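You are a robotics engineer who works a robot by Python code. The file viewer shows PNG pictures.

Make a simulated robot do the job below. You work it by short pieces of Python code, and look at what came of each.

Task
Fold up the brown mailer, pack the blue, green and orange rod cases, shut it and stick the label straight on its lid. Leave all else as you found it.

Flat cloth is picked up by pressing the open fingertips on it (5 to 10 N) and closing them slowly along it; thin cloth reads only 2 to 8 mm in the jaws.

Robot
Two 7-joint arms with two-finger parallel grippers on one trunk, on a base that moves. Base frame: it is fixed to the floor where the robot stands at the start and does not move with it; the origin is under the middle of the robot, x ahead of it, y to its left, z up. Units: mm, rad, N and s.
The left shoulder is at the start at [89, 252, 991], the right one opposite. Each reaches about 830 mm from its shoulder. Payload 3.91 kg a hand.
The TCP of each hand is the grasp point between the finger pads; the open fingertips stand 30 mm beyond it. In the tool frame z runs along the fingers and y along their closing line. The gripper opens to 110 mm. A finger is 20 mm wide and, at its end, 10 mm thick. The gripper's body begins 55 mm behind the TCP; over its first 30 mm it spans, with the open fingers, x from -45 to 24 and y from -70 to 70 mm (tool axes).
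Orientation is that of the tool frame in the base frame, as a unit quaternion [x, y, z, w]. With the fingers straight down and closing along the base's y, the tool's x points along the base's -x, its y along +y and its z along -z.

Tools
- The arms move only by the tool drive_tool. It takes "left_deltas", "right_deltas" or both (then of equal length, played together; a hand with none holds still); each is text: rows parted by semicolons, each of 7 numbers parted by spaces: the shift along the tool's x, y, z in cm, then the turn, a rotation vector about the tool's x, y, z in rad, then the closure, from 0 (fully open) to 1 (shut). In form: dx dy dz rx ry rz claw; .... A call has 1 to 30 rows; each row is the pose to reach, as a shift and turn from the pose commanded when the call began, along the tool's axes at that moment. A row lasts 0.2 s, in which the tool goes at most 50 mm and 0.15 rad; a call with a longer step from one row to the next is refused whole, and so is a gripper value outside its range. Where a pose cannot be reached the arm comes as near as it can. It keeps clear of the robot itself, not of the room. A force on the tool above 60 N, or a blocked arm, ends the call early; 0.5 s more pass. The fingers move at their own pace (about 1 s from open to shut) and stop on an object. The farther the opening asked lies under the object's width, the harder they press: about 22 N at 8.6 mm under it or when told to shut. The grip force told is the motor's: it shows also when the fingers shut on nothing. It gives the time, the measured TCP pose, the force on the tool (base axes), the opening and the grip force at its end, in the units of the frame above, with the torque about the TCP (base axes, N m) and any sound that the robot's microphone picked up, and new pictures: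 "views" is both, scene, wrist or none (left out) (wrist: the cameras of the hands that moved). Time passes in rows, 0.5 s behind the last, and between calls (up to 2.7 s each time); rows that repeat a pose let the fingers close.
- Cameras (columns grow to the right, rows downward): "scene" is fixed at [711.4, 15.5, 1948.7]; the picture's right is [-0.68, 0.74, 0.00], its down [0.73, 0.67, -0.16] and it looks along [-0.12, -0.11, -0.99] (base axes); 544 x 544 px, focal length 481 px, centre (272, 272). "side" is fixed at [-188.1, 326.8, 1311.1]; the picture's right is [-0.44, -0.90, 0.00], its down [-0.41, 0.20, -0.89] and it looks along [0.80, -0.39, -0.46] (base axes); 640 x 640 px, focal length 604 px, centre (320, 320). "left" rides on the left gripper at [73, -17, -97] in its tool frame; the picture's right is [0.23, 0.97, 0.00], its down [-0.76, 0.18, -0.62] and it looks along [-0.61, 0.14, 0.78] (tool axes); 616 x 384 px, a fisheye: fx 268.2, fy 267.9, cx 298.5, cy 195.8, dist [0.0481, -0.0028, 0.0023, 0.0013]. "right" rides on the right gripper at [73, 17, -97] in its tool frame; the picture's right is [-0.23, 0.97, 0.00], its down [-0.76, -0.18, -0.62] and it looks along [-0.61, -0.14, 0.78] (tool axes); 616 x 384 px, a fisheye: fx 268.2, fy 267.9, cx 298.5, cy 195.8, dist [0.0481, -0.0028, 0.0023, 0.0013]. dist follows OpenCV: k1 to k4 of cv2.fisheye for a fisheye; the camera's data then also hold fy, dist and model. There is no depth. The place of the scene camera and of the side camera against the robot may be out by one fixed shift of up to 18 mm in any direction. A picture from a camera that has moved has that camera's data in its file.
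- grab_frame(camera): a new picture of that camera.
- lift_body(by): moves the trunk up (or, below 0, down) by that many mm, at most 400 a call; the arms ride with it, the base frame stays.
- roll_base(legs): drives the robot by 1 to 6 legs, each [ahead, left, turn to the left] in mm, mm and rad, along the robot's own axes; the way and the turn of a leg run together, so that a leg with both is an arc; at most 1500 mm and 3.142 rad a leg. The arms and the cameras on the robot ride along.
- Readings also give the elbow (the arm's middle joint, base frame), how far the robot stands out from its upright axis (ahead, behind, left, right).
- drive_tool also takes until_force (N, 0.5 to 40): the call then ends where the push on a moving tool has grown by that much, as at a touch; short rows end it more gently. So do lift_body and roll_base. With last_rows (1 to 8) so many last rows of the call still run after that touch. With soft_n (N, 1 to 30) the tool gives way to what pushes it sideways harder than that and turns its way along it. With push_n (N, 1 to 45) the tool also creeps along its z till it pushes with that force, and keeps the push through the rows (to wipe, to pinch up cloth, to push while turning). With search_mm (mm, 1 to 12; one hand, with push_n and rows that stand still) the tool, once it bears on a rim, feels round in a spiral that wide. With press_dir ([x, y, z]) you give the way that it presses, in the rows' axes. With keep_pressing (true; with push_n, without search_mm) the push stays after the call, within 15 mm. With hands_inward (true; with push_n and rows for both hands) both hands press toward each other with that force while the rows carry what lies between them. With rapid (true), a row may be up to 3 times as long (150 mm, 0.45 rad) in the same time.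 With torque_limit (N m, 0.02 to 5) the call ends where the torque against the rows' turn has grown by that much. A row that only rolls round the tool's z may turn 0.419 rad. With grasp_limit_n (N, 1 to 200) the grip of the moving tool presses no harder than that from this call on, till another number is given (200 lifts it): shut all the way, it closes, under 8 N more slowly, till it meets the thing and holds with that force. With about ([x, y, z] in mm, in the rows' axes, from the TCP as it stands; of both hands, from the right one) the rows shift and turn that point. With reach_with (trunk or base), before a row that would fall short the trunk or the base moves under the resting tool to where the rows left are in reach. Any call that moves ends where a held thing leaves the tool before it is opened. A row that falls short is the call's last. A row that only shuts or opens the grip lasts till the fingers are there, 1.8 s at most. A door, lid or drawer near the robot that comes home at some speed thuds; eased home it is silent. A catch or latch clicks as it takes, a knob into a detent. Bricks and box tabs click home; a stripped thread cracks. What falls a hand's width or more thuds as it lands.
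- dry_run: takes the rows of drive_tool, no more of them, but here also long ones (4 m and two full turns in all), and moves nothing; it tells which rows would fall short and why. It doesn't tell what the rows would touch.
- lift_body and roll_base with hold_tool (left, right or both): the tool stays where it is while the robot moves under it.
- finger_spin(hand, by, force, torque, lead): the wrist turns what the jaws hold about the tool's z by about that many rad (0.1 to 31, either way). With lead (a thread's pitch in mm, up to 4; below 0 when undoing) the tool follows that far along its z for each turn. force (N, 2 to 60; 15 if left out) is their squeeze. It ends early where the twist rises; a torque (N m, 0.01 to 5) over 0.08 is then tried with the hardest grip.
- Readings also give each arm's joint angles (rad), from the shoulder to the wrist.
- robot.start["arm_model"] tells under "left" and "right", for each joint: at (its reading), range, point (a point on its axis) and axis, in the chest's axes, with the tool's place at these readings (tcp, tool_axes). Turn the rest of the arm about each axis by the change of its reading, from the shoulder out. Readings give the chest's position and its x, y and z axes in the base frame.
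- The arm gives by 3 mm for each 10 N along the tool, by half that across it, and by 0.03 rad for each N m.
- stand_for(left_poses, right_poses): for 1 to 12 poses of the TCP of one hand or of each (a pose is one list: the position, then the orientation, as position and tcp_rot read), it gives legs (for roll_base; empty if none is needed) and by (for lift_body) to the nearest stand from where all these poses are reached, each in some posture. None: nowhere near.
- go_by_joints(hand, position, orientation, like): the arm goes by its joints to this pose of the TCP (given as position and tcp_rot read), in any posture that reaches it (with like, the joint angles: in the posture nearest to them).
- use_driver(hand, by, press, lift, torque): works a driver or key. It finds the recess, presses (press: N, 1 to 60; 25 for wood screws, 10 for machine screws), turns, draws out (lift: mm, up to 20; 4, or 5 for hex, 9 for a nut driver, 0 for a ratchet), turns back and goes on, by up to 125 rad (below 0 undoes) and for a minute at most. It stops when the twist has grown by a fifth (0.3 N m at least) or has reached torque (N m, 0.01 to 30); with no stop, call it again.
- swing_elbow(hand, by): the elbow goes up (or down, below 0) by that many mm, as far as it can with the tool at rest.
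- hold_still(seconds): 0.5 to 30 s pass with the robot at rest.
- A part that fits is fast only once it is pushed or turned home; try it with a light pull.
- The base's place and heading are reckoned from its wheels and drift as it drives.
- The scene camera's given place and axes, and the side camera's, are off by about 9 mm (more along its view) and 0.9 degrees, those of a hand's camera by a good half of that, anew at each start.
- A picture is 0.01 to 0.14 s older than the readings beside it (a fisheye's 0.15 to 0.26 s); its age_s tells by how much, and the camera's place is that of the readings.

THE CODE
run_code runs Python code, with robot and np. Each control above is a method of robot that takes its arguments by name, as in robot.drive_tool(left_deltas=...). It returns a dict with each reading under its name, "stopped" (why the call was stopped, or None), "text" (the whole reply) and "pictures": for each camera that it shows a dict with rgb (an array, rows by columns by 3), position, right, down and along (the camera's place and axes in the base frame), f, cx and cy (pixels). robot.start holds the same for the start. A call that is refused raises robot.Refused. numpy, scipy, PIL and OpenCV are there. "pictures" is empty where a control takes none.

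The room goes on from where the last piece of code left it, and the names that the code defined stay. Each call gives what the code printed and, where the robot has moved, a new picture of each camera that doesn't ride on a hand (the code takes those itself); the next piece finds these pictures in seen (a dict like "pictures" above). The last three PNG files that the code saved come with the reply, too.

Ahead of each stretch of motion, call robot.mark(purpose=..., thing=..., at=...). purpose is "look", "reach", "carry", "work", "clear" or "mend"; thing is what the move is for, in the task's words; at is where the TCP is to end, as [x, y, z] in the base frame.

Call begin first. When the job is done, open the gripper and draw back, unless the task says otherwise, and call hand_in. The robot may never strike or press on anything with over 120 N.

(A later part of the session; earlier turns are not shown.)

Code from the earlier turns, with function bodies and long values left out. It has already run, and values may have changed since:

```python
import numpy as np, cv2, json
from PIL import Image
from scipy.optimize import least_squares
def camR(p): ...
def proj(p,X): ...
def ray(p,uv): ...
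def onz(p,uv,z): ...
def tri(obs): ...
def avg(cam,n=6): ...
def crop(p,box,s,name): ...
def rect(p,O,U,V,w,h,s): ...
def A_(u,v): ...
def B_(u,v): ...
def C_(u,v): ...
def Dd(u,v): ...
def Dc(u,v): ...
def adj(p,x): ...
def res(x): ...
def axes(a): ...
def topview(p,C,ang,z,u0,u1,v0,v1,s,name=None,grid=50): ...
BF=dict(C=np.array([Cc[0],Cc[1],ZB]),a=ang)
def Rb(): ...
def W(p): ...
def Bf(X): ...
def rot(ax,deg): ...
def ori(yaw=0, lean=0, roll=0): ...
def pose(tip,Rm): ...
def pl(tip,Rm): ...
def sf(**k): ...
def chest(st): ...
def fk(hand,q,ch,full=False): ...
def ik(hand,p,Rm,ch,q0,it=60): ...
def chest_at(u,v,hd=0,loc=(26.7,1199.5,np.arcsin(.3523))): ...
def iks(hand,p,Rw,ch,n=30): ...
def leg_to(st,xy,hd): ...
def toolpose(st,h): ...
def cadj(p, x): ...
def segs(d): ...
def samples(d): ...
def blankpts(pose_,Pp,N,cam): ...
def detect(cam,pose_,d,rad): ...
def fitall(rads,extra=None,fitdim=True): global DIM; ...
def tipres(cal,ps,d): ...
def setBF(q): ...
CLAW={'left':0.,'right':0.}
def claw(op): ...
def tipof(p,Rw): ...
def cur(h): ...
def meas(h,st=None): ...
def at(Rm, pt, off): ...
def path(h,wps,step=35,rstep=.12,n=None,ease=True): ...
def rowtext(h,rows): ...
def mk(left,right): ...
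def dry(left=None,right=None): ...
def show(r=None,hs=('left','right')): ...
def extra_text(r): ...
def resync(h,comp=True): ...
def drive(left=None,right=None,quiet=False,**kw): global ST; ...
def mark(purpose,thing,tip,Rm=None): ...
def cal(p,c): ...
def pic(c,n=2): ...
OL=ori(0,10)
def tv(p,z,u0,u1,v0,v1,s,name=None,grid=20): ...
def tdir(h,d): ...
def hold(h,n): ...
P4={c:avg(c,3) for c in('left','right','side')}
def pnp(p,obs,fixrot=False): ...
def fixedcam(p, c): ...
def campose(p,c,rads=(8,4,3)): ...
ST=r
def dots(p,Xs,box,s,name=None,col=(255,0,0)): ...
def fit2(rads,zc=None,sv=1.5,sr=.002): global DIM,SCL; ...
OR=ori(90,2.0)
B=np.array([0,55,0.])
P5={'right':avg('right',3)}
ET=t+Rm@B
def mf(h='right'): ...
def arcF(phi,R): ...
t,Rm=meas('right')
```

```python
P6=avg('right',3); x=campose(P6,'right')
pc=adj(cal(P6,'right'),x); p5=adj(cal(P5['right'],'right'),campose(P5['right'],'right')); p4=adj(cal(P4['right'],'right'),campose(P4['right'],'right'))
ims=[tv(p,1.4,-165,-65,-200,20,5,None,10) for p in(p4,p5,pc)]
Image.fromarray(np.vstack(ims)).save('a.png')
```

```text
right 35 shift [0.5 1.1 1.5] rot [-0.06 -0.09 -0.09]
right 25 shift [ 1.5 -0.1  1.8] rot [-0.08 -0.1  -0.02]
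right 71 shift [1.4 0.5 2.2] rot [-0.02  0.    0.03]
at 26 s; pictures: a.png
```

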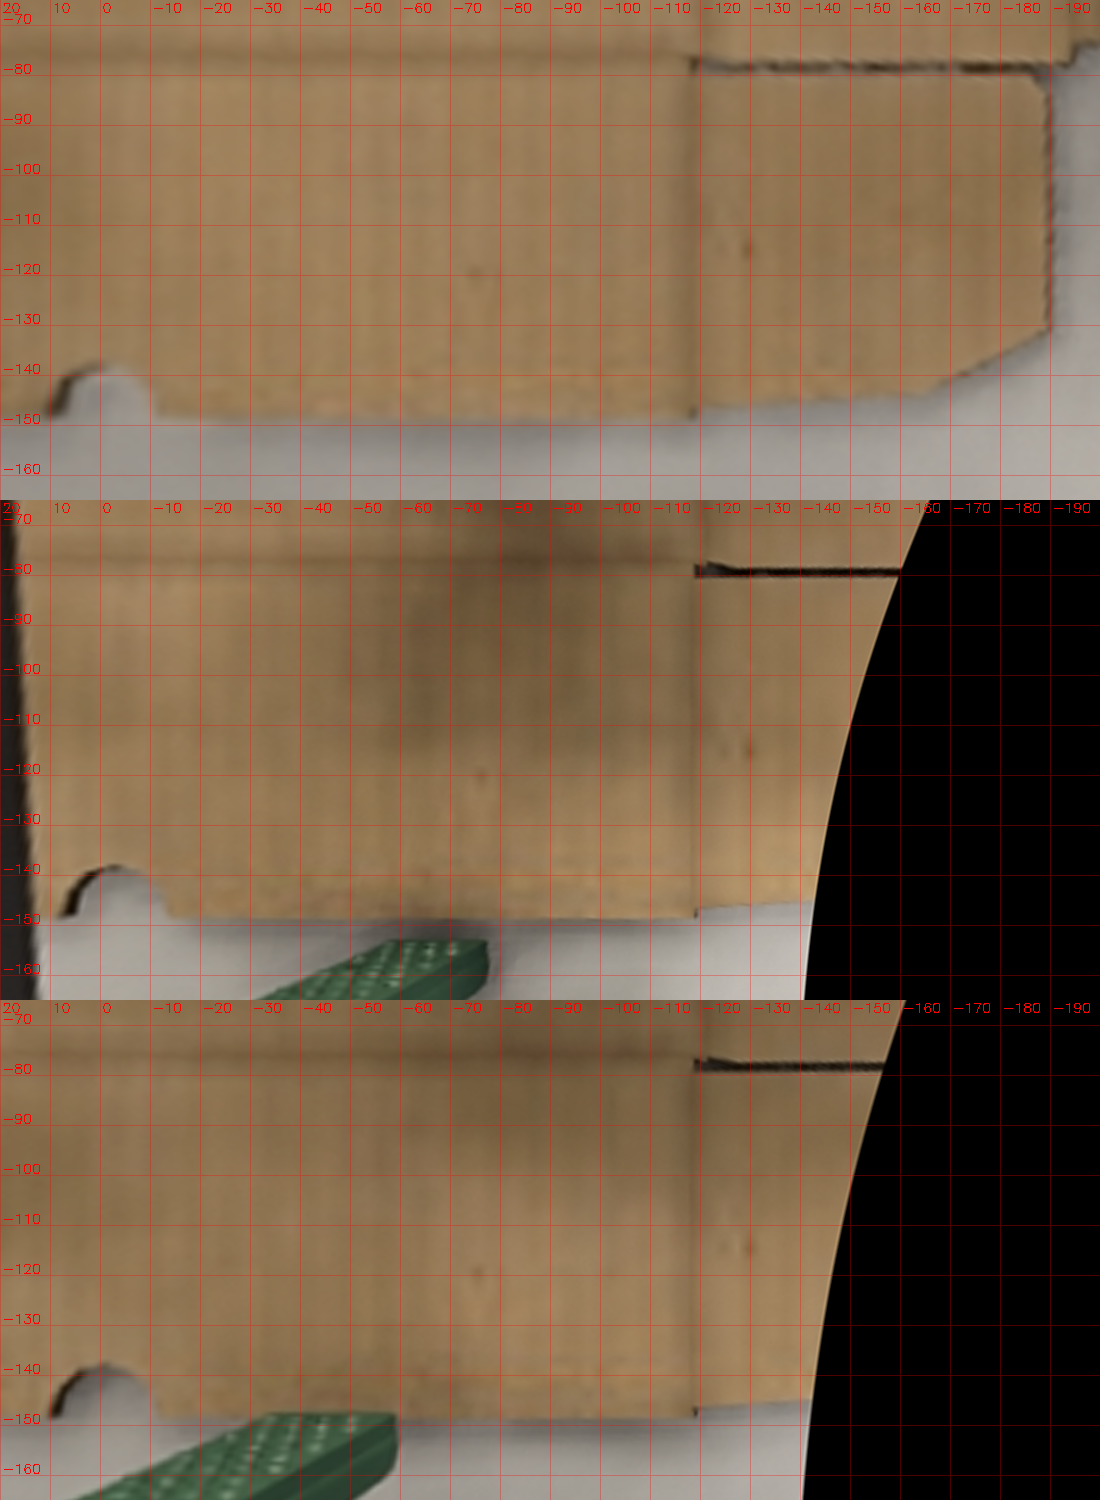

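```python
mark('mend','brown mailer (hold its base down)',[0,70,2],OL)
drive(left=hold('left',2),push_n=36,keep_pressing=True,press_dir=tdir('left',[0,0,-1]),quiet=True)
resync('right')
mark('mend','front wall of the brown mailer',at(OR,[-150,-50,0],B),OR)
drive(right=path('right',[(at(OR,[-153,-55,18],B),OR),(at(OR,[-153,-50,3],B),OR)],step=20),quiet=True)
drive(right=[(at(OR,[-153,-50,w],B),OR,0) for w in(1.5,0,-1.5,-3,-4.5)],until_force=2)
t,Rm=meas('right'); print('B pad',(t+Rm@B).round(2))
```

```text
>> left joints allow a turn about the tool's z of: [4.887, -1.92]
  >> right joints allow a turn about the tool's z of: [2.967, -3.316]
STOPPED: stopped in row 5 (right hand): the force on the tool changed by as much as was asked; the commanded pose now lies on the row's line, as far along as the tool got
  >> right joints allow a turn about the tool's z of: [2.967, -3.316] | stopped in row 5 (right hand): the force on the tool changed by as much as was asked; the commanded pose now lies on the row's line, as far along as the tool got
L tip [-1.1 72.3  3.9] cmd [ 0.5 71.6 -6.6] dR [0. 0. 0.] F [-3.7  5.3 36.5] T [0.25 0.32 0.1 ] op 70.2 g 0.1 q [ 1.78  0.5  -1.78  2.07  1.14 -1.4   1.66]
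R tip [-99.1 -49.7   0.5] cmd [-99.1 -49.7   0.5] dR [0. 0. 0.] F [-0.4 -0.   1.3] T [-0.02  0.04 -0.01] op 109.9 g 0.0 q [ 1.74  0.34 -1.78  2.17  1.24 -1.46  0.29]
B pad [-154.08  -49.73   -1.1 ]
at 30 s; pictures: scene, side
```

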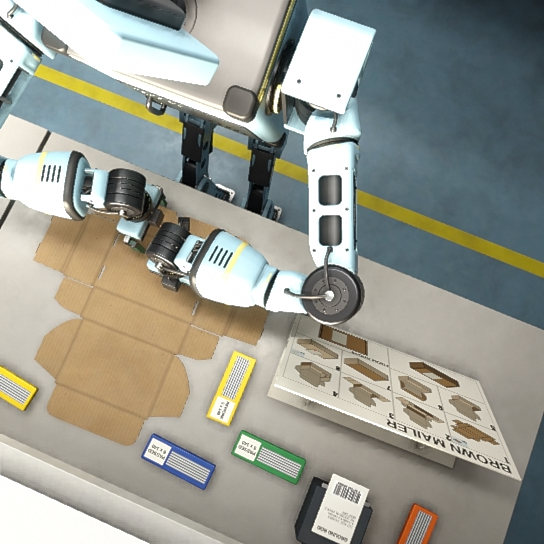

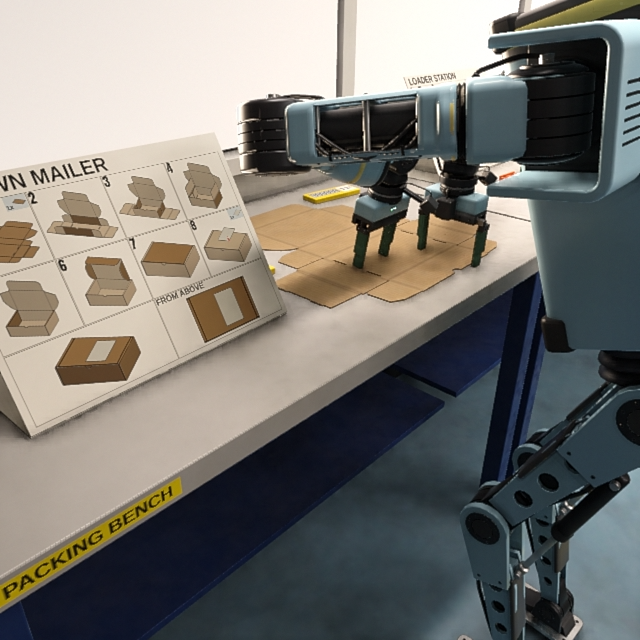

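```python
mark('work','front wall of the brown mailer',at(OR,[-100,-60,70],B),OR)
pts_=[(-151.5,-1.1),(-149.5,-1.1),(-149.5,-1.1),(-149.5,-1.1),(-149.5,0.5),(-149.4,3),(-149.1,6.5),(-148.7,10),(-148.2,13),(-148.2,13),(-148.2,13)]
drive(right=[(at(OR,[u,-49.7,w],B),OR,0) for u,w in pts_],push_n=8,keep_pressing=True,press_dir=tdir('right',[1,0,0])); mf(); print(ST['text'])
t,Rm=meas('right'); print((t+Rm@B).round(2))
crop(avg('right',2),(0,0,616,384),2,'b.png')
```

```text
>> right joints allow a turn about the tool's z of: [2.967, -2.618]
L tip [ 0.8 69.8  3. ] cmd [ 0.5 71.6 -6.6] dR [-0.1 -0.2  0.2] F [-1.3  4.2 35.9] T [0.26 0.17 0.2 ] op 70.2 g 0.1 q [ 1.78  0.5  -1.78  2.07  1.14 -1.4   1.66]
R tip [-91.7 -49.7  14.5] cmd [-90.7 -49.5  15.1] dR [0. 0. 0.] F [-7.  -1.5 -2. ] T [-0.08  0.17  0.06] op 109.9 g 0.2 q [ 1.76  0.34 -1.75  2.16  1.28 -1.48  0.26]
mean F [-7.21 -1.79 -1.84]
clock: 31.9
left_position: [715.7, -243.2, 893.5]
left_tcp_rot: [-0.202, 0.975, 0.018, 0.09]
left_force: [-2.8, 3.4, 35.9]
left_mean force: [-3.55, 3.2, 35.62]
left_still pressing with: 36
left_ft_torque: [0.17, 0.26, 0.2]
left_opening: 70.2
left_gripper_force: 0.1
left_joint angles: [1.782, 0.503, -1.782, 2.073, 1.136, -1.403, 1.662]
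left_elbow: [558.3, 19.7, 1140.7]
right_position: [680.9, -387.5, 905.5]
right_tcp_rot: [0.835, -0.55, 0.01, -0.014]
right_force: [-5.9, -4.1, -2.0]
right_mean force: [-5.95, -4.45, -1.84]
right_still pressing with: 8
right_ft_torque: [-0.14, 0.13, 0.06]
right_opening: 109.9
right_gripper_force: 0.2
right_joint angles: [1.765, 0.342, -1.752, 2.164, 1.281, -1.475, 0.264]
right_elbow: [843.5, -645.3, 1136.0]
right joints allow a turn about the tool's z of: [2.967, -2.618]
trunk travel left (down, up): [-451.0, 63.0]
robot x, y, heading: [381.3, -471.9, 0.388]
stands out: [432.0, 280.0, 452.0, 401.0]
chest position: [401.4, -463.7, 1200.7]
chest axes: [[0.8683, 0.3542, -0.3472], [-0.3777, 0.9259, 0.0001], [0.3216, 0.131, 0.9378]]
[-146.69  -50.13   12.63]
at 32 s; pictures: scene, side, b.png
```

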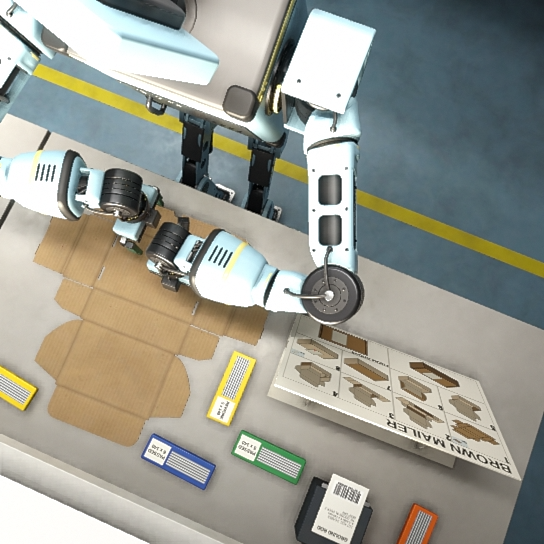

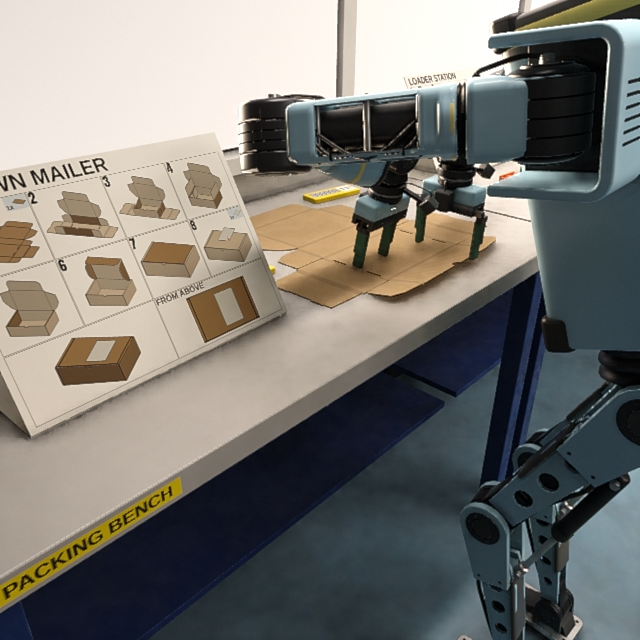

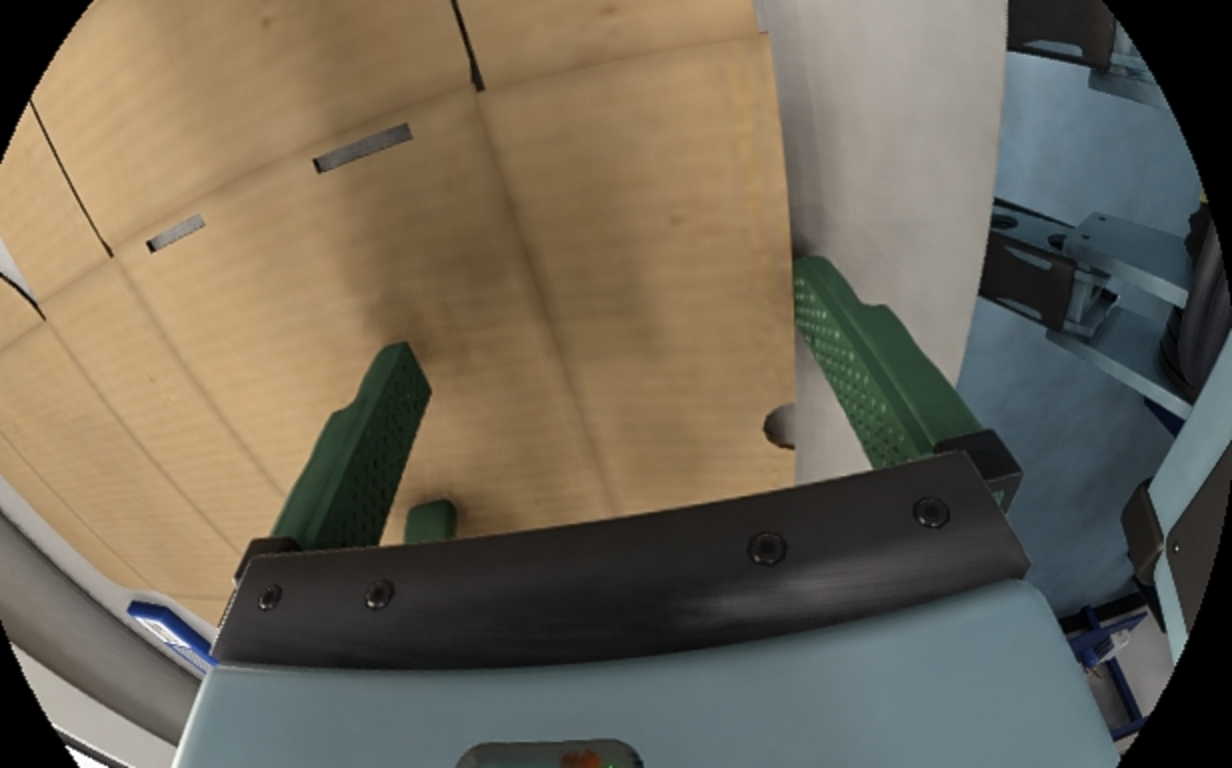

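```python
def arcrel(h,f0,fs,Rr_,dirv):
    t,Rm=cur(h); d=np.asarray(dirv,float); out=[]
    for f in fs:
        a,b=np.radians(f0),np.radians(f)
        out.append((t+d*Rr_*(np.cos(a)-np.cos(b))+np.array([0,0,Rr_*(np.sin(b)-np.sin(a))]),Rm,CLAW[h]))
    return out
drive(right=arcrel('right',10.6,[14,19,24,29,34,39,43,45,45,45],72.8,[1,0,0]),push_n=8,keep_pressing=True,press_dir=tdir('right',[1,0,0])); mf()
t,Rm=meas('right'); print((t+Rm@B).round(2))
crop(avg('right',2),(0,0,616,384),2,'b.png')
```

```text
>> right joints allow a turn about the tool's z of: [2.618, -2.618]
L tip [ 0.9 69.7  3. ] cmd [ 0.5 71.6 -6.6] dR [-0.  -0.   0.2] F [-3.   5.  36.8] T [0.21 0.25 0.26] op 70.2 g 0.0 q [ 1.78  0.5  -1.78  2.07  1.14 -1.4   1.66]
R tip [-61.1 -50.1  53.9] cmd [-61.1 -50.1  53.9] dR [0. 0. 0.] F [-0.8 -0.6  0. ] T [0.02 0.03 0.  ] op 109.9 g 0.0 q [ 1.83  0.36 -1.67  2.12  1.38 -1.51  0.18]
mean F [0.11 0.3  0.23]
[-116.09  -50.13   51.7 ]
at 34 s; pictures: scene, side, b.png
```

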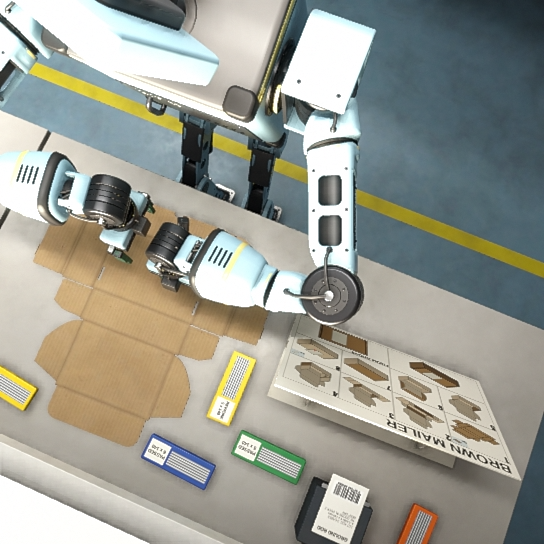

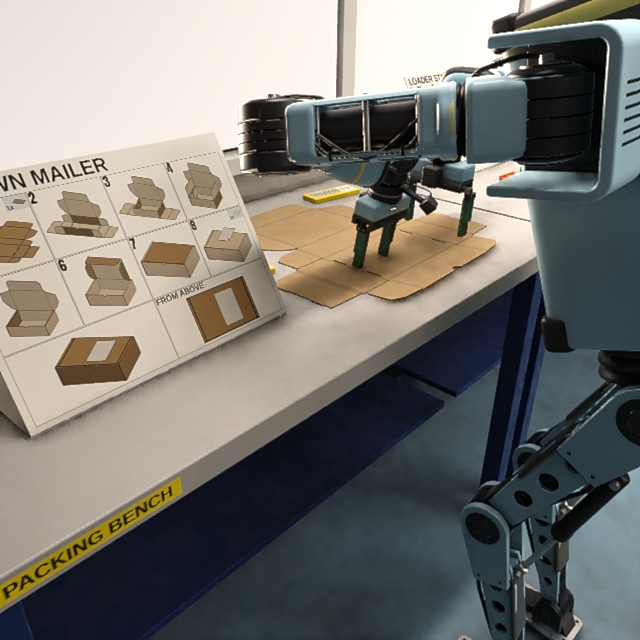

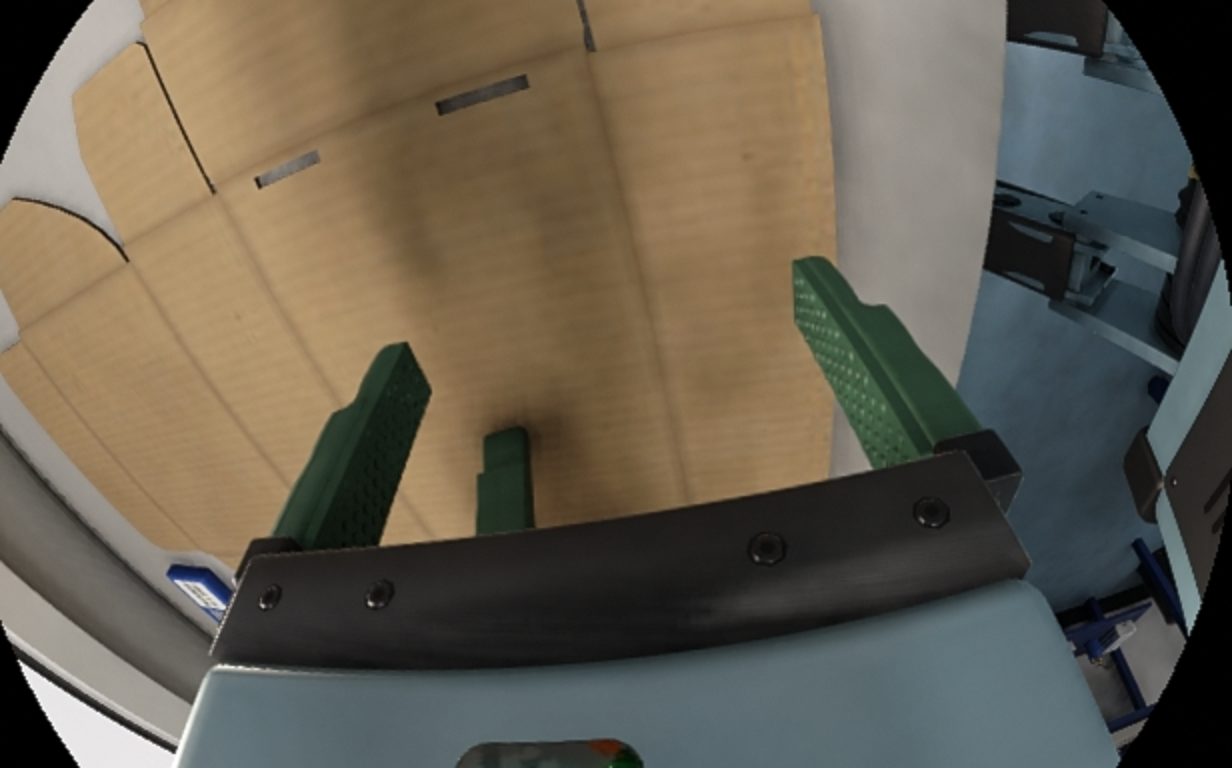

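```python
G=dict(a=76.2,H=72.8,b=117.0,sb=120.2,so=72.6,rl=6.3,si=72.0,ear=72.5,LW=110.0,LL=148.8,TF=66.0,WG=63.5)
ANG0=dict(f=0,b=0,efL=0,efR=0,ebL=0,ebR=0,sL=0,sR=0,rL=0,rR=0,lid=0,wL=0,wR=0,tf=0)
HZ=0.0  # hinge height (mid board) in the blank frame, set below
def TM(Rm=np.eye(3),t=(0,0,0)): M=np.eye(4); M[:3,:3]=Rm; M[:3,3]=t; return M
def frames(A,bp=(0,0,0)):
    """each panel's frame: x away from its hinge, z the inner face's normal"""
    F={}; F['base']=TM(rot('z',bp[2]),(bp[0],bp[1],HZ))
    def child(par,t,az,ang_): return F[par]@TM(rot('z',az),t)@TM(rot('y',-ang_))
    F['f']=child('base',(-G['a'],0,0),180,A['f']); F['b']=child('base',(G['a'],0,0),0,A['b'])
    F['lid']=child('b',(G['H']+.5,0,0),0,A['lid']); F['tf']=child('lid',(G['LL'],0,0),0,A['tf'])
    for s,g in(('L',1),('R',-1)):
        F['ef'+s]=child('f',(0,-g*G['b'],0),-g*90,A['ef'+s]); F['eb'+s]=child('b',(0,g*G['b'],0),g*90,A['eb'+s])
        F['w'+s]=child('lid',(0,g*G['LW'],0),g*90,A['w'+s])
        F['s'+s]=child('base',(0,g*G['sb'],0),g*90,A['s'+s]); F['m'+s]=child('s'+s,(G['so'],0,0),0,A['r'+s]/2); F['r'+s]=child('m'+s,(G['rl'],0,0),0,A['r'+s]/2)
    return F
def polys():
    a,H,b=G['a'],G['H'],G['b']; Pn={}
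    rc=lambda x0,x1,y0,y1:[(x0,y0),(x1,y0),(x1,y1),(x0,y1)]
    Pn['base']=[rc(-a,a,-G['sb'],G['sb'])]+[rc(k*24.5,k*56,g*111.2,g*115.6) for k in(1,-1) for g in(1,-1)]
    Pn['f']=[[(0,-b),(H,-b),(H,-11),(H-8,-8),(H-11,0),(H-8,8),(H,11),(H,b),(0,b)]]; Pn['b']=[rc(0,H+.5,-b,b)]
    Pn['lid']=[rc(0,G['LL'],-G['LW'],G['LW'])]; Pn['tf']=[[(0,-104.7),(48,-104.7),(61,-99),(G['TF'],-86),(G['TF'],86),(61,99),(48,104.7),(0,104.7)]]
    ear=[(0,3),(69,3),(G['ear'],6.5),(G['ear'],55),(48,68),(0,71)]
    wing=[(0,2),(13,5),(27,14),(38,26),(50,43),(G['WG'],66),(G['WG'],119.5),(0,142.5)]
    for s,g in(('L',1),('R',-1)):
        Pn['ef'+s]=[[(x,g*y) for x,y in ear]]; Pn['eb'+s]=[[(x,-g*y) for x,y in ear]]; Pn['w'+s]=[[(x,-g*y) for x,y in wing]]
        Pn['s'+s]=[rc(0,G['so'],-77.5,77.5)]; Pn['m'+s]=[rc(0,G['rl'],-73.3,73.3)]
        i=G['si']; Pn['r'+s]=[[(0,-73.2),(i,-70.6),(i,-54),(i+3,-52),(i+3,-28),(i,-26),(i,26),(i+3,28),(i+3,52),(i,54),(i,70.6),(0,73.2)]]
    return Pn
def PP(F,n,x,y,z=0): return (F[n]@[x,y,z,1])[:3]
def overlay(p,A,bp,box=None,s=2,name=None,only=None,gam=1.):
    H_,W_=p['rgb'].shape[:2]; box=box or(0,0,W_,H_)
    im=np.array(Image.fromarray(p['rgb']).crop(box).resize(((box[2]-box[0])*s,(box[3]-box[1])*s),Image.BICUBIC))
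    if gam!=1: im=(255*(im/255.)**gam).astype(np.uint8)
    F=frames(A,bp); ov=im.copy()
    for n,pl_ in polys().items():
        if only and n not in only: continue
        for q in pl_:
            q=np.array(q+[q[0]],float); d=np.concatenate([np.linspace(q[i],q[i+1],12) for i in range(len(q)-1)])
            X=(np.c_[d,np.zeros(len(d)),np.ones(len(d))]@F[n].T)[:,:3]@Rb().T+BF['C']
            uv=(proj(p,X)-box[:2])*s
            for i in range(len(uv)-1):
                if np.abs(uv[i:i+2]).max()<4000 and np.linalg.norm(uv[i]-uv[i+1])<300: cv2.line(ov,tuple(int(t*8) for t in uv[i]),tuple(int(t*8) for t in uv[i+1]),(255,0,0) if n[0] in'bfl' else(0,60,255),1,cv2.LINE_AA,3)
    im=cv2.addWeighted(im,.35,ov,.65,0)
    if name: Image.fromarray(im).save(name)
    return im
def fitpts(obs,A,bp,free,fitbp=True,fitz=False):
    """obs: (cam, panel, (x,y), uv)"""
    def rs(x):
        A2={**A,**dict(zip(free,x[4:]))}; F=frames(A2,x[:3] if fitbp else bp)
        return np.r_[np.concatenate([proj(c,W(PP(F,n,*xy)+[0,0,x[3]]))-uv for c,n,xy,uv in obs]),(x[:3]-bp)/20,x[3]/(5 if fitz else .01)]
    so=least_squares(rs,np.r_[bp,0,[A[k] for k in free]]); x=so.x
    print('bp',x[:3].round(1),'dz',x[3].round(1),{k:round(float(v),1) for k,v in zip(free,x[4:])},'res',so.fun[:-4].round(1))
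    return {**A,**dict(zip(free,x[4:]))},x[:3]
HZ=0.0
pr_=pic('right'); h2=lambda u,v:np.array([u,v])/2
obs=[(pr_,'base',(-56,-113.4),h2(528,81)),(pr_,'base',(-24.5,-113.4),h2(437,107)),(pr_,'base',(24.5,-113.4),h2(319,156)),(pr_,'base',(56,-113.4),h2(256,183)),(pr_,'base',(77.5,-117),h2(214,192)),(pr_,'base',(-77.5,-117),h2(591,51)),(pr_,'f',(72.8,117),h2(820,14)),(pr_,'b',(74,-110),h2(128,261))]
A,BP=fitpts(obs,ANG0,np.zeros(3),['f'],fitz=True)
ps_=fixedcam(avg('side',2),'side'); overlay(ps_,A,BP,(240,190,520,320),5,'a.png'); overlay(pr_,A,BP,name='b.png');
```

```text
bp [ 2.7 -3.3  0.7] dz -0.8 {'f': 2.7} res [-0.1 -0.5  0.3  0.6 -0.4 -0.8 -0.1 -0.   0.6  0.7  0.   0.4  0.  -0.2
 -0.4 -0.3]
at 34 s; pictures: a.png, b.png
```

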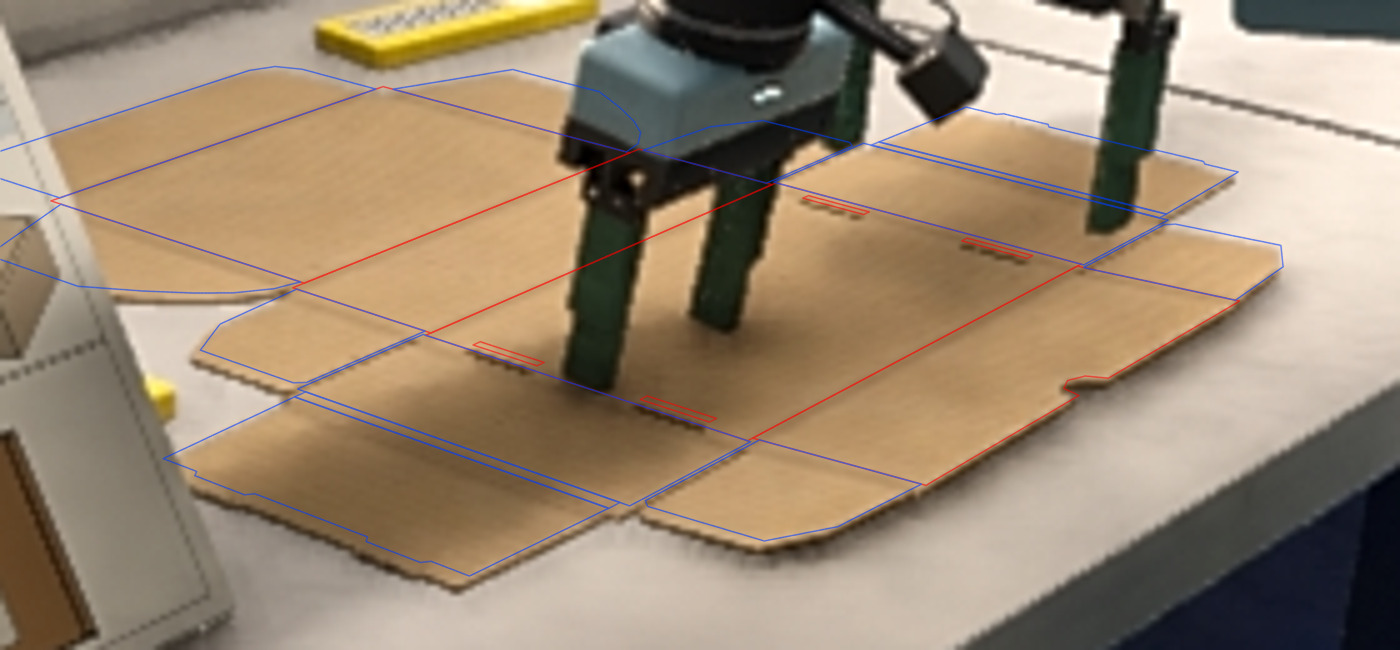

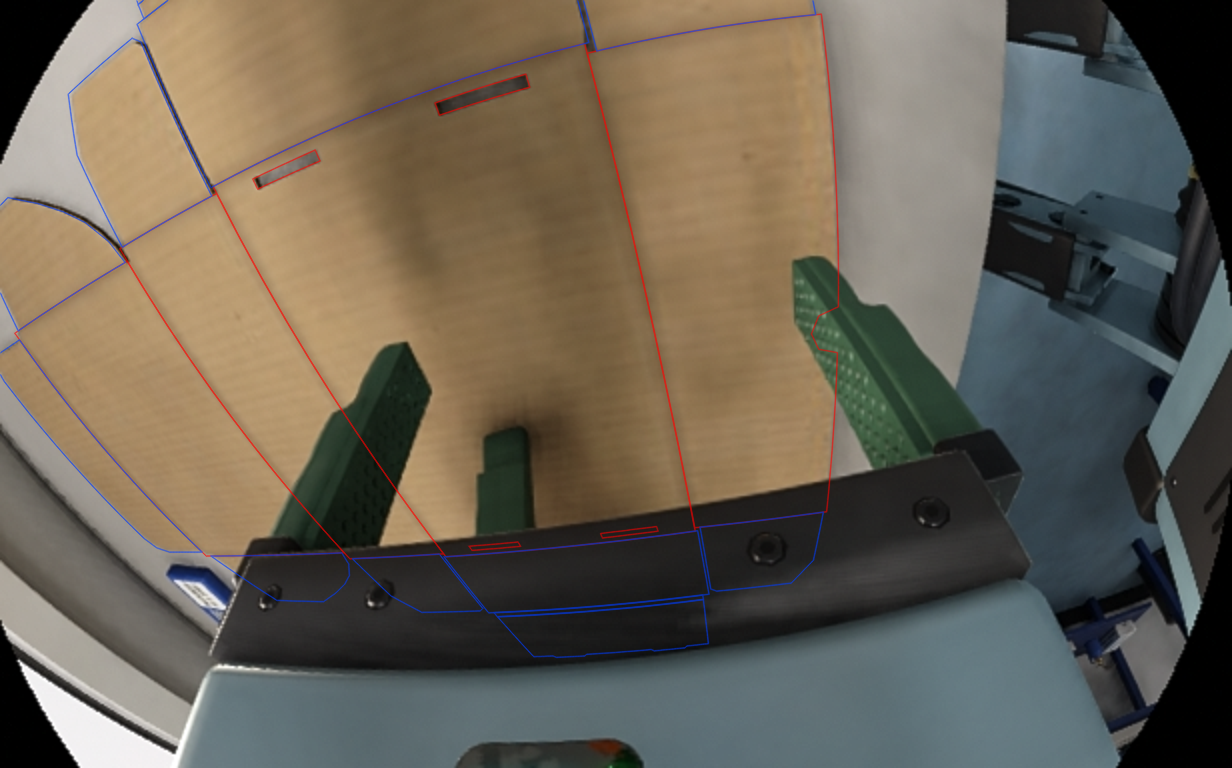

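```python
def shiftBF(bp):
    BF['C']=W([bp[0],bp[1],0]); BF['a']+=np.radians(bp[2])
shiftBF(BP); BP=np.zeros(3); resync('right')
mark('mend','front wall of the brown mailer',at(OR,[-150,-50,0],B),OR)
drive(right=path('right',[(at(OR,[-150,-50,30],B),OR),(at(OR,[-154,-50,10],B),OR),(at(OR,[-154,-50,2.5],B),OR)],step=22),quiet=True)
drive(right=[(at(OR,[-154,-50,w],B),OR,0) for w in(1,-0.5,-2,-3.5,-5)],until_force=2)
t,Rm=meas('right'); wt=(t+Rm@B)[2]; print('B pad',(t+Rm@B).round(2))
def scoopF(phi,lean,d,pre,v=-50):
    Rm=ori(90,lean); f=np.radians(phi); E=np.array([-76.2-(72.8-pre)*np.cos(f),v,-1.2+(72.8-pre)*np.sin(f)])
    return (at(Rm,E+d*Rm[:,2],B),Rm,0)
if -2.5<wt<0.5:
    d0=-1.2+72.8*np.sin(np.radians(2.7))-(wt+.15); print('depth',d0)
    rows=[scoopF(2.7,2,d0,-2),scoopF(2.7,2,d0,1),scoopF(2.7,2,d0,3.5),scoopF(3,2,d0,4)]+[scoopF(f,l,d0,4) for f,l in((5,3),(8,7),(11,12),(14,17),(18,22),(22,25),(26,25),(30,25),(30,25),(30,25))]
    mark('work','front wall of the brown mailer',at(OR,[-60,-60,45],B),OR)
    drive(right=rows); mf(); t,Rm=meas('right'); print((t+Rm@B).round(2))
    crop(avg('right',2),(0,0,616,384),2,'b.png')
```

```text
>> right joints allow a turn about the tool's z of: [2.967, -3.316]
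STOPPED: stopped in row 4 (right hand): the force on the tool changed by as much as was asked; the commanded pose now lies on the row's line, as far along as the tool got
  >> right joints allow a turn about the tool's z of: [2.967, -3.316] | stopped in row 4 (right hand): the force on the tool changed by as much as was asked; the commanded pose now lies on the row's line, as far along as the tool got
L tip [-1. 73.  3.] cmd [-1.3 74.9 -6.6] dR [-0.  -0.   0.2] F [-2.4  3.5 35.7] T [0.22 0.24 0.28] op 70.2 g 0.0 q [ 1.78  0.5  -1.78  2.07  1.14 -1.4   1.66]
R tip [-98.9 -50.6   2. ] cmd [-98.9 -50.6   2. ] dR [0. 0. 0.] F [0.  0.5 0.2] T [-0.01  0.    0.  ] op 109.9 g 0.0 q [ 1.73  0.35 -1.77  2.17  1.23 -1.48  0.27]
B pad [-153.87  -50.46    0.22]
depth 1.8615808687705186
  >> right joints allow a turn about the tool's z of: [2.618, -4.014]
L tip [-0.6 72.9  3. ] cmd [-1.3 74.9 -6.6] dR [ 0.1 -0.3  0.4] F [-0.8  4.2 36.3] T [0.22 0.19 0.3 ] op 70.2 g 0.0 q [ 1.78  0.5  -1.78  2.07  1.13 -1.4   1.66]
R tip [-88.8 -49.6  53. ] cmd [-85.1 -50.   54.8] dR [0.2 0.7 0.2] F [-6.5 -1.  -1.1] T [-0.06  0.21  0.07] op 109.9 g 0.1 q [ 1.82  0.28 -1.8   2.4   0.95 -1.69  0.54]
mean F [-5.58 -1.26 -1.7 ]
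[-138.95  -49.65   30.32]
at 40 s; pictures: scene, side, b.png
```

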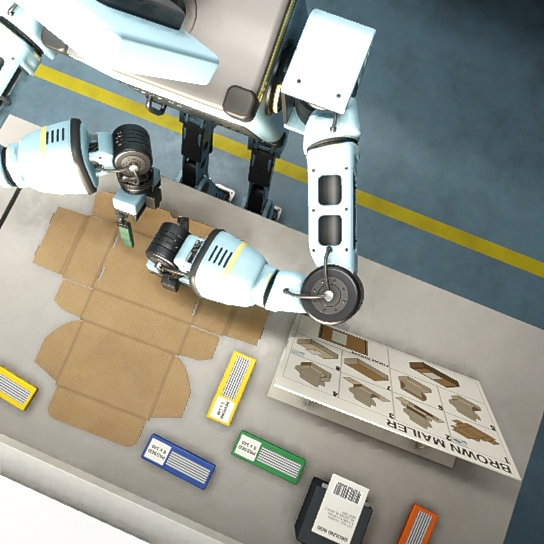

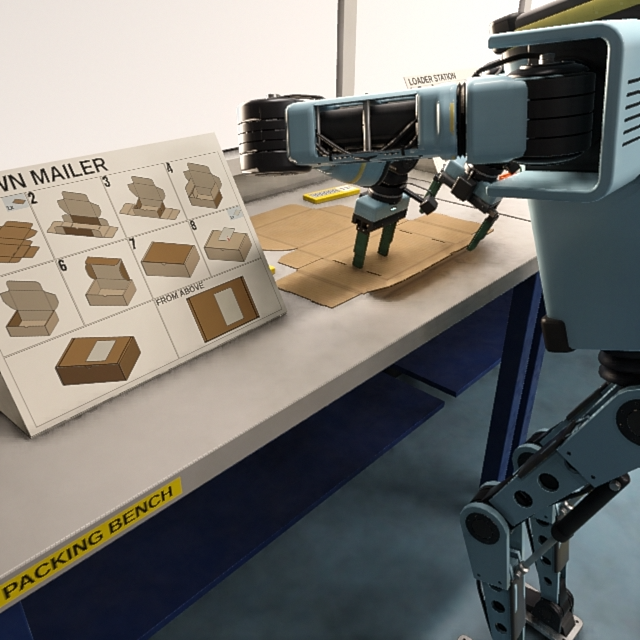

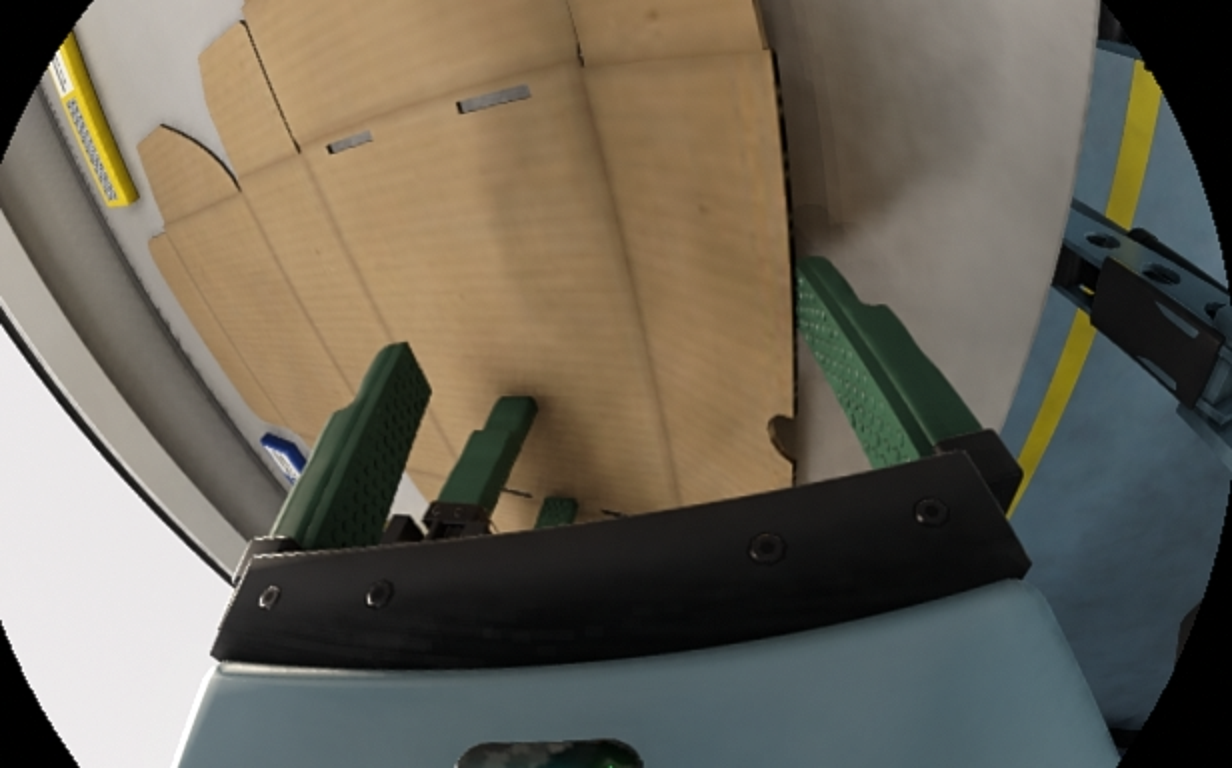

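```python
def faceF(phi,r,lean=0,v=-50):
    Rm=ori(90,lean); f=np.radians(phi); n=np.array([-np.sin(f),0,-np.cos(f)])
    E=np.array([-76.2-r*np.cos(f),v,-0.4+r*np.sin(f)])+0.8*n
    return (at(Rm,E,B),Rm,0)
rows=[scoopF(36,25,2,4),scoopF(43,25,3,4),scoopF(50,25,6,3),scoopF(58,24,10,2.5),scoopF(66,20,15,2),scoopF(75,14,20,1),faceF(84,51,7),faceF(93,51,2),faceF(101,51),faceF(107,51),faceF(110,51),faceF(110,51),faceF(110,51)]
drive(right=rows); mf(); t,Rm=meas('right'); print((t+Rm@B).round(2))
pa=pic('right')
drive(right=[faceF(f,51) for f in(102,92,82,74,70,70)],quiet=True)
crop(pa,(0,0,616,384),2,'a.png')
```

```text
>> right joints allow a turn about the tool's z of: [2.094, -2.967]
L tip [ 0.  73.5  2.8] cmd [-1.3 74.9 -6.6] dR [ 0.1 -0.3  0.4] F [-1.4  3.9 35.9] T [0.23 0.2  0.27] op 70.2 g 0.1 q [ 1.78  0.5  -1.78  2.07  1.13 -1.4   1.66]
R tip [ -7.6 -49.8  47.8] cmd [ -4.5 -50.   47.8] dR [0.2 0.3 0.3] F [-3.6 -1.4  1. ] T [-0.03  0.24  0.05] op 109.9 g 0.1 q [ 1.81  0.37 -1.64  1.9   1.44 -1.49 -0.06]
mean F [-3.98 -1.13  2.01]
[-62.62 -50.08  48.07]
  >> right joints allow a turn about the tool's z of: [2.443, -2.793]
at 44 s; pictures: scene, side, a.png
```

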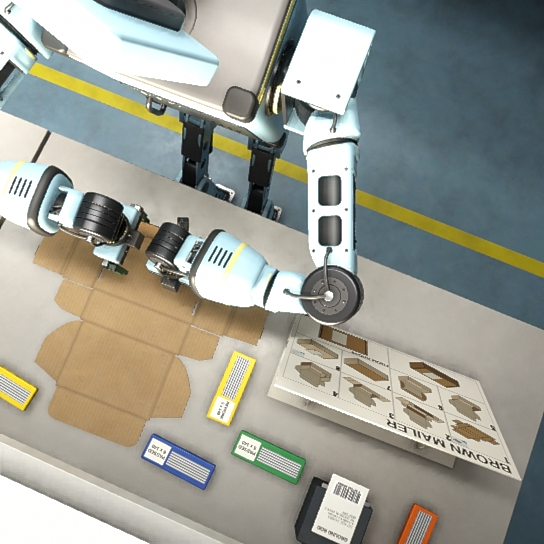

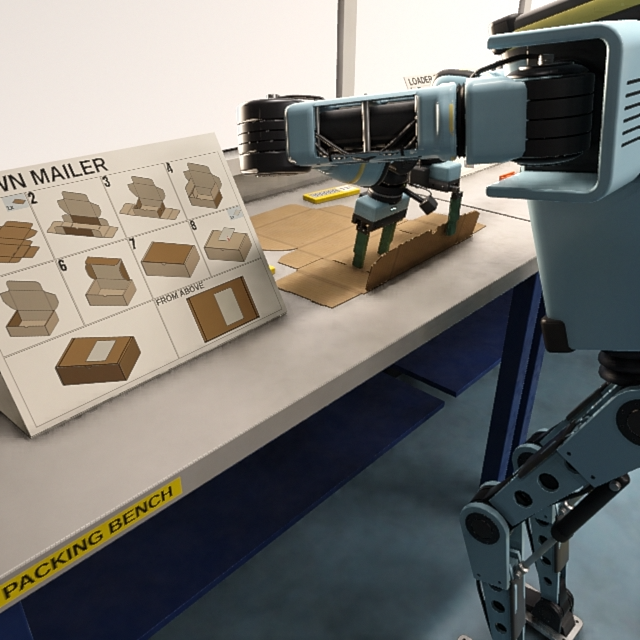

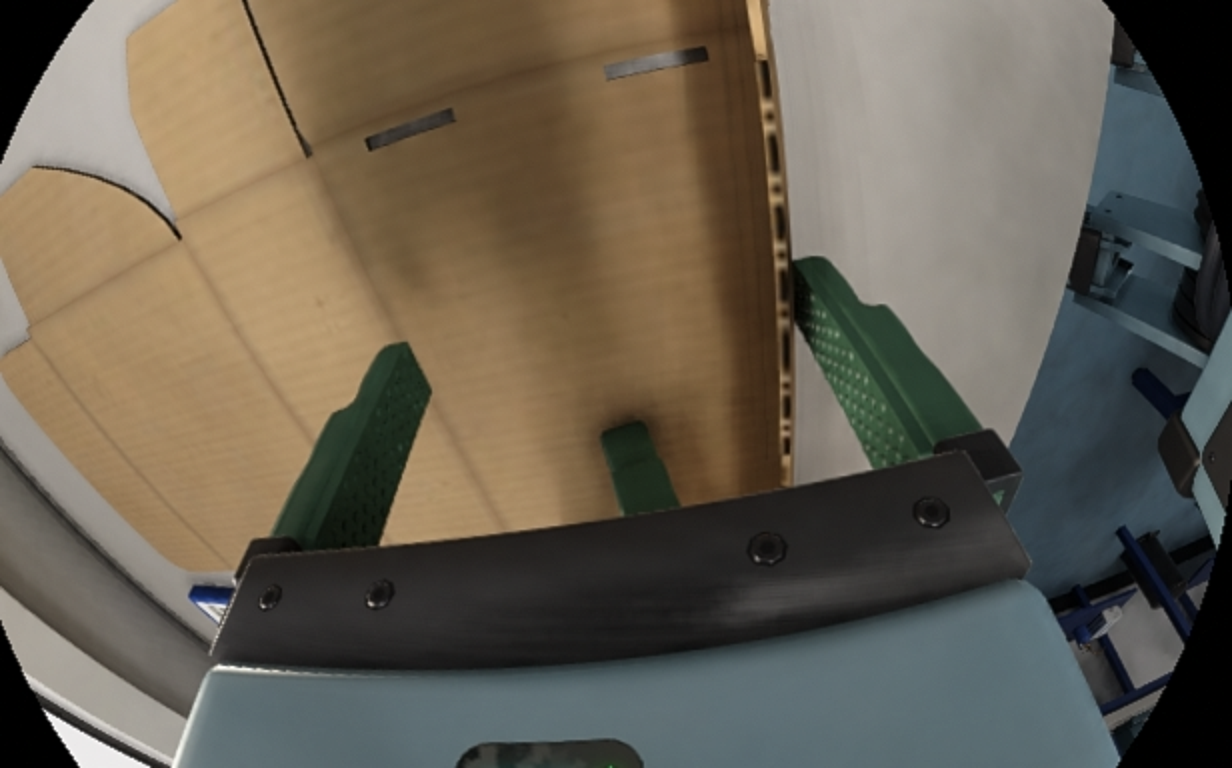

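```python
pr_=pic('right'); ps_=fixedcam(avg('side',2),'side'); A=dict(ANG0,f=85)
overlay(ps_,A,BP,(240,170,520,320),5,'a.png'); overlay(pr_,A,BP,name='b.png'); show()
```

```text
L tip [ 0.1 73.5  2.8] cmd [-1.3 74.9 -6.6] dR [ 0.1 -0.3  0.4] F [-2.1  3.6 36.4] T [0.21 0.21 0.29] op 70.2 g 0.0 q [ 1.78  0.5  -1.78  2.07  1.14 -1.4   1.66]
R tip [-40.6 -47.9  45.8] cmd [-39.4 -50.   47.3] dR [ 0.4 -0.2  0.2] F [-1.   0.3  0.4] T [ 0.04 -0.05 -0.01] op 109.9 g 0.0 q [ 1.82  0.38 -1.66  2.02  1.42 -1.49  0.06]
at 44 s; pictures: a.png, b.png
```

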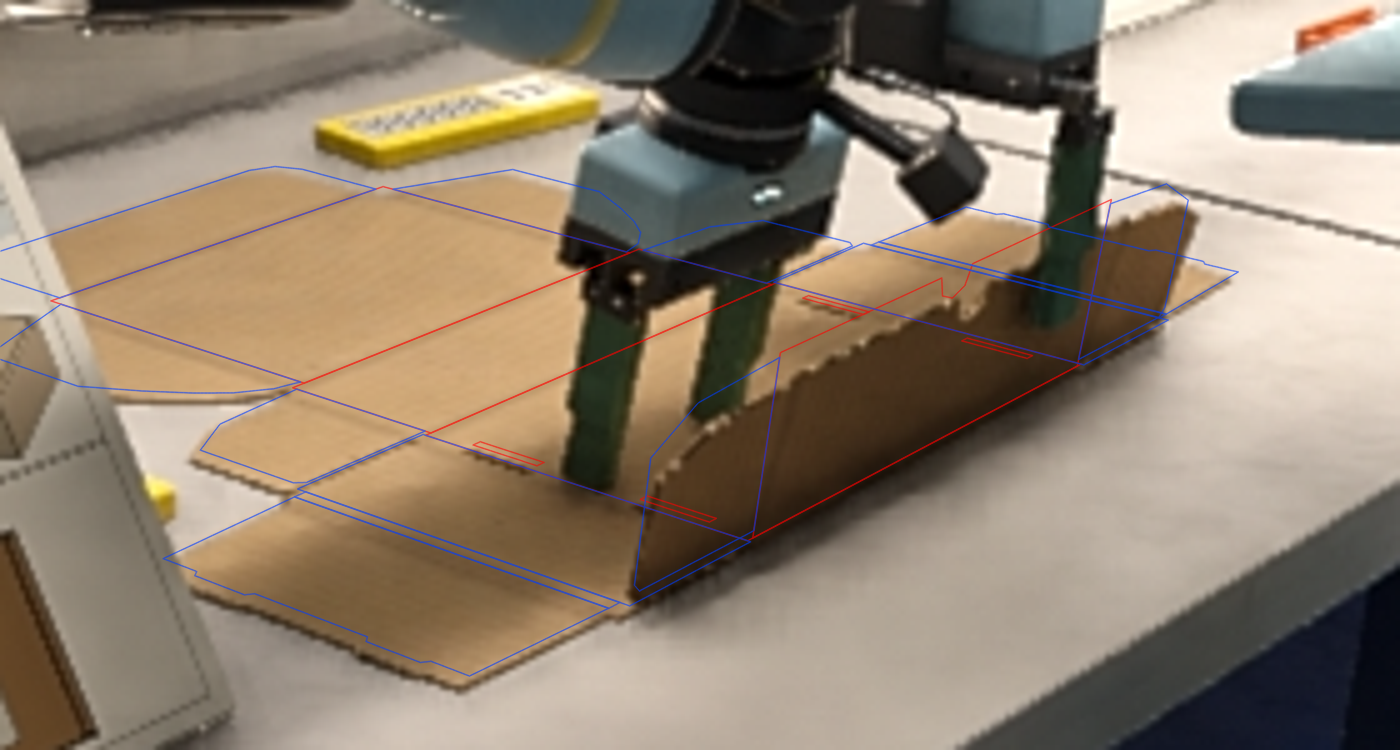

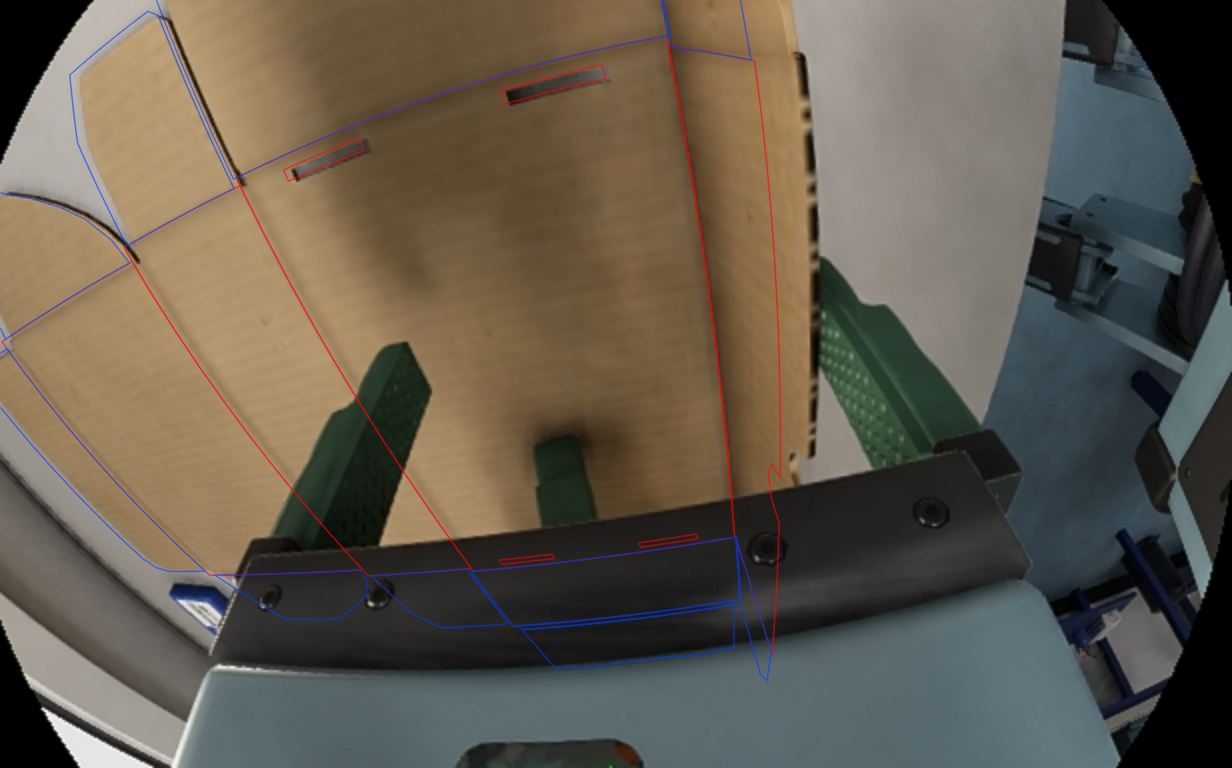

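```python
mark('work','front wall of the brown mailer',faceF(136,51)[0],ori(90,0))
drive(right=[faceF(f,51) for f in(82,96,110,122,131,136,137,137,137,137)]); mf(); t,Rm=meas('right'); print((t+Rm@B).round(2))
pa=pic('right'); pl_=pic('left')
mark('clear','front wall of the brown mailer',faceF(66,55)[0],ori(90,0))
drive(right=[faceF(f,r_) for f,r_ in((128,51),(114,51),(100,51),(86,52),(74,54),(66,57),(64,60))],quiet=True)
crop(pa,(0,0,616,384),2,'a.png')
```

```text
>> right joints allow a turn about the tool's z of: [2.094, -2.793]
L tip [ 0.  73.5  2.8] cmd [-1.3 74.9 -6.6] dR [ 0.1 -0.3  0.4] F [-1.   3.7 34.9] T [0.22 0.19 0.25] op 70.2 g 0.1 q [ 1.78  0.5  -1.78  2.07  1.13 -1.4   1.66]
R tip [ 11.7 -48.7  36.2] cmd [ 15.6 -50.   35. ] dR [0.3 0.6 0.3] F [-7.  -2.4  3. ] T [-0.06  0.35  0.12] op 109.9 g 0.0 q [ 1.8   0.35 -1.66  1.82  1.44 -1.48 -0.13]
mean F [-6.28 -1.82  3.69]
[-43.27 -49.05  36.78]
  >> right joints allow a turn about the tool's z of: [2.443, -2.793]
at 49 s; pictures: scene, side, a.png
```

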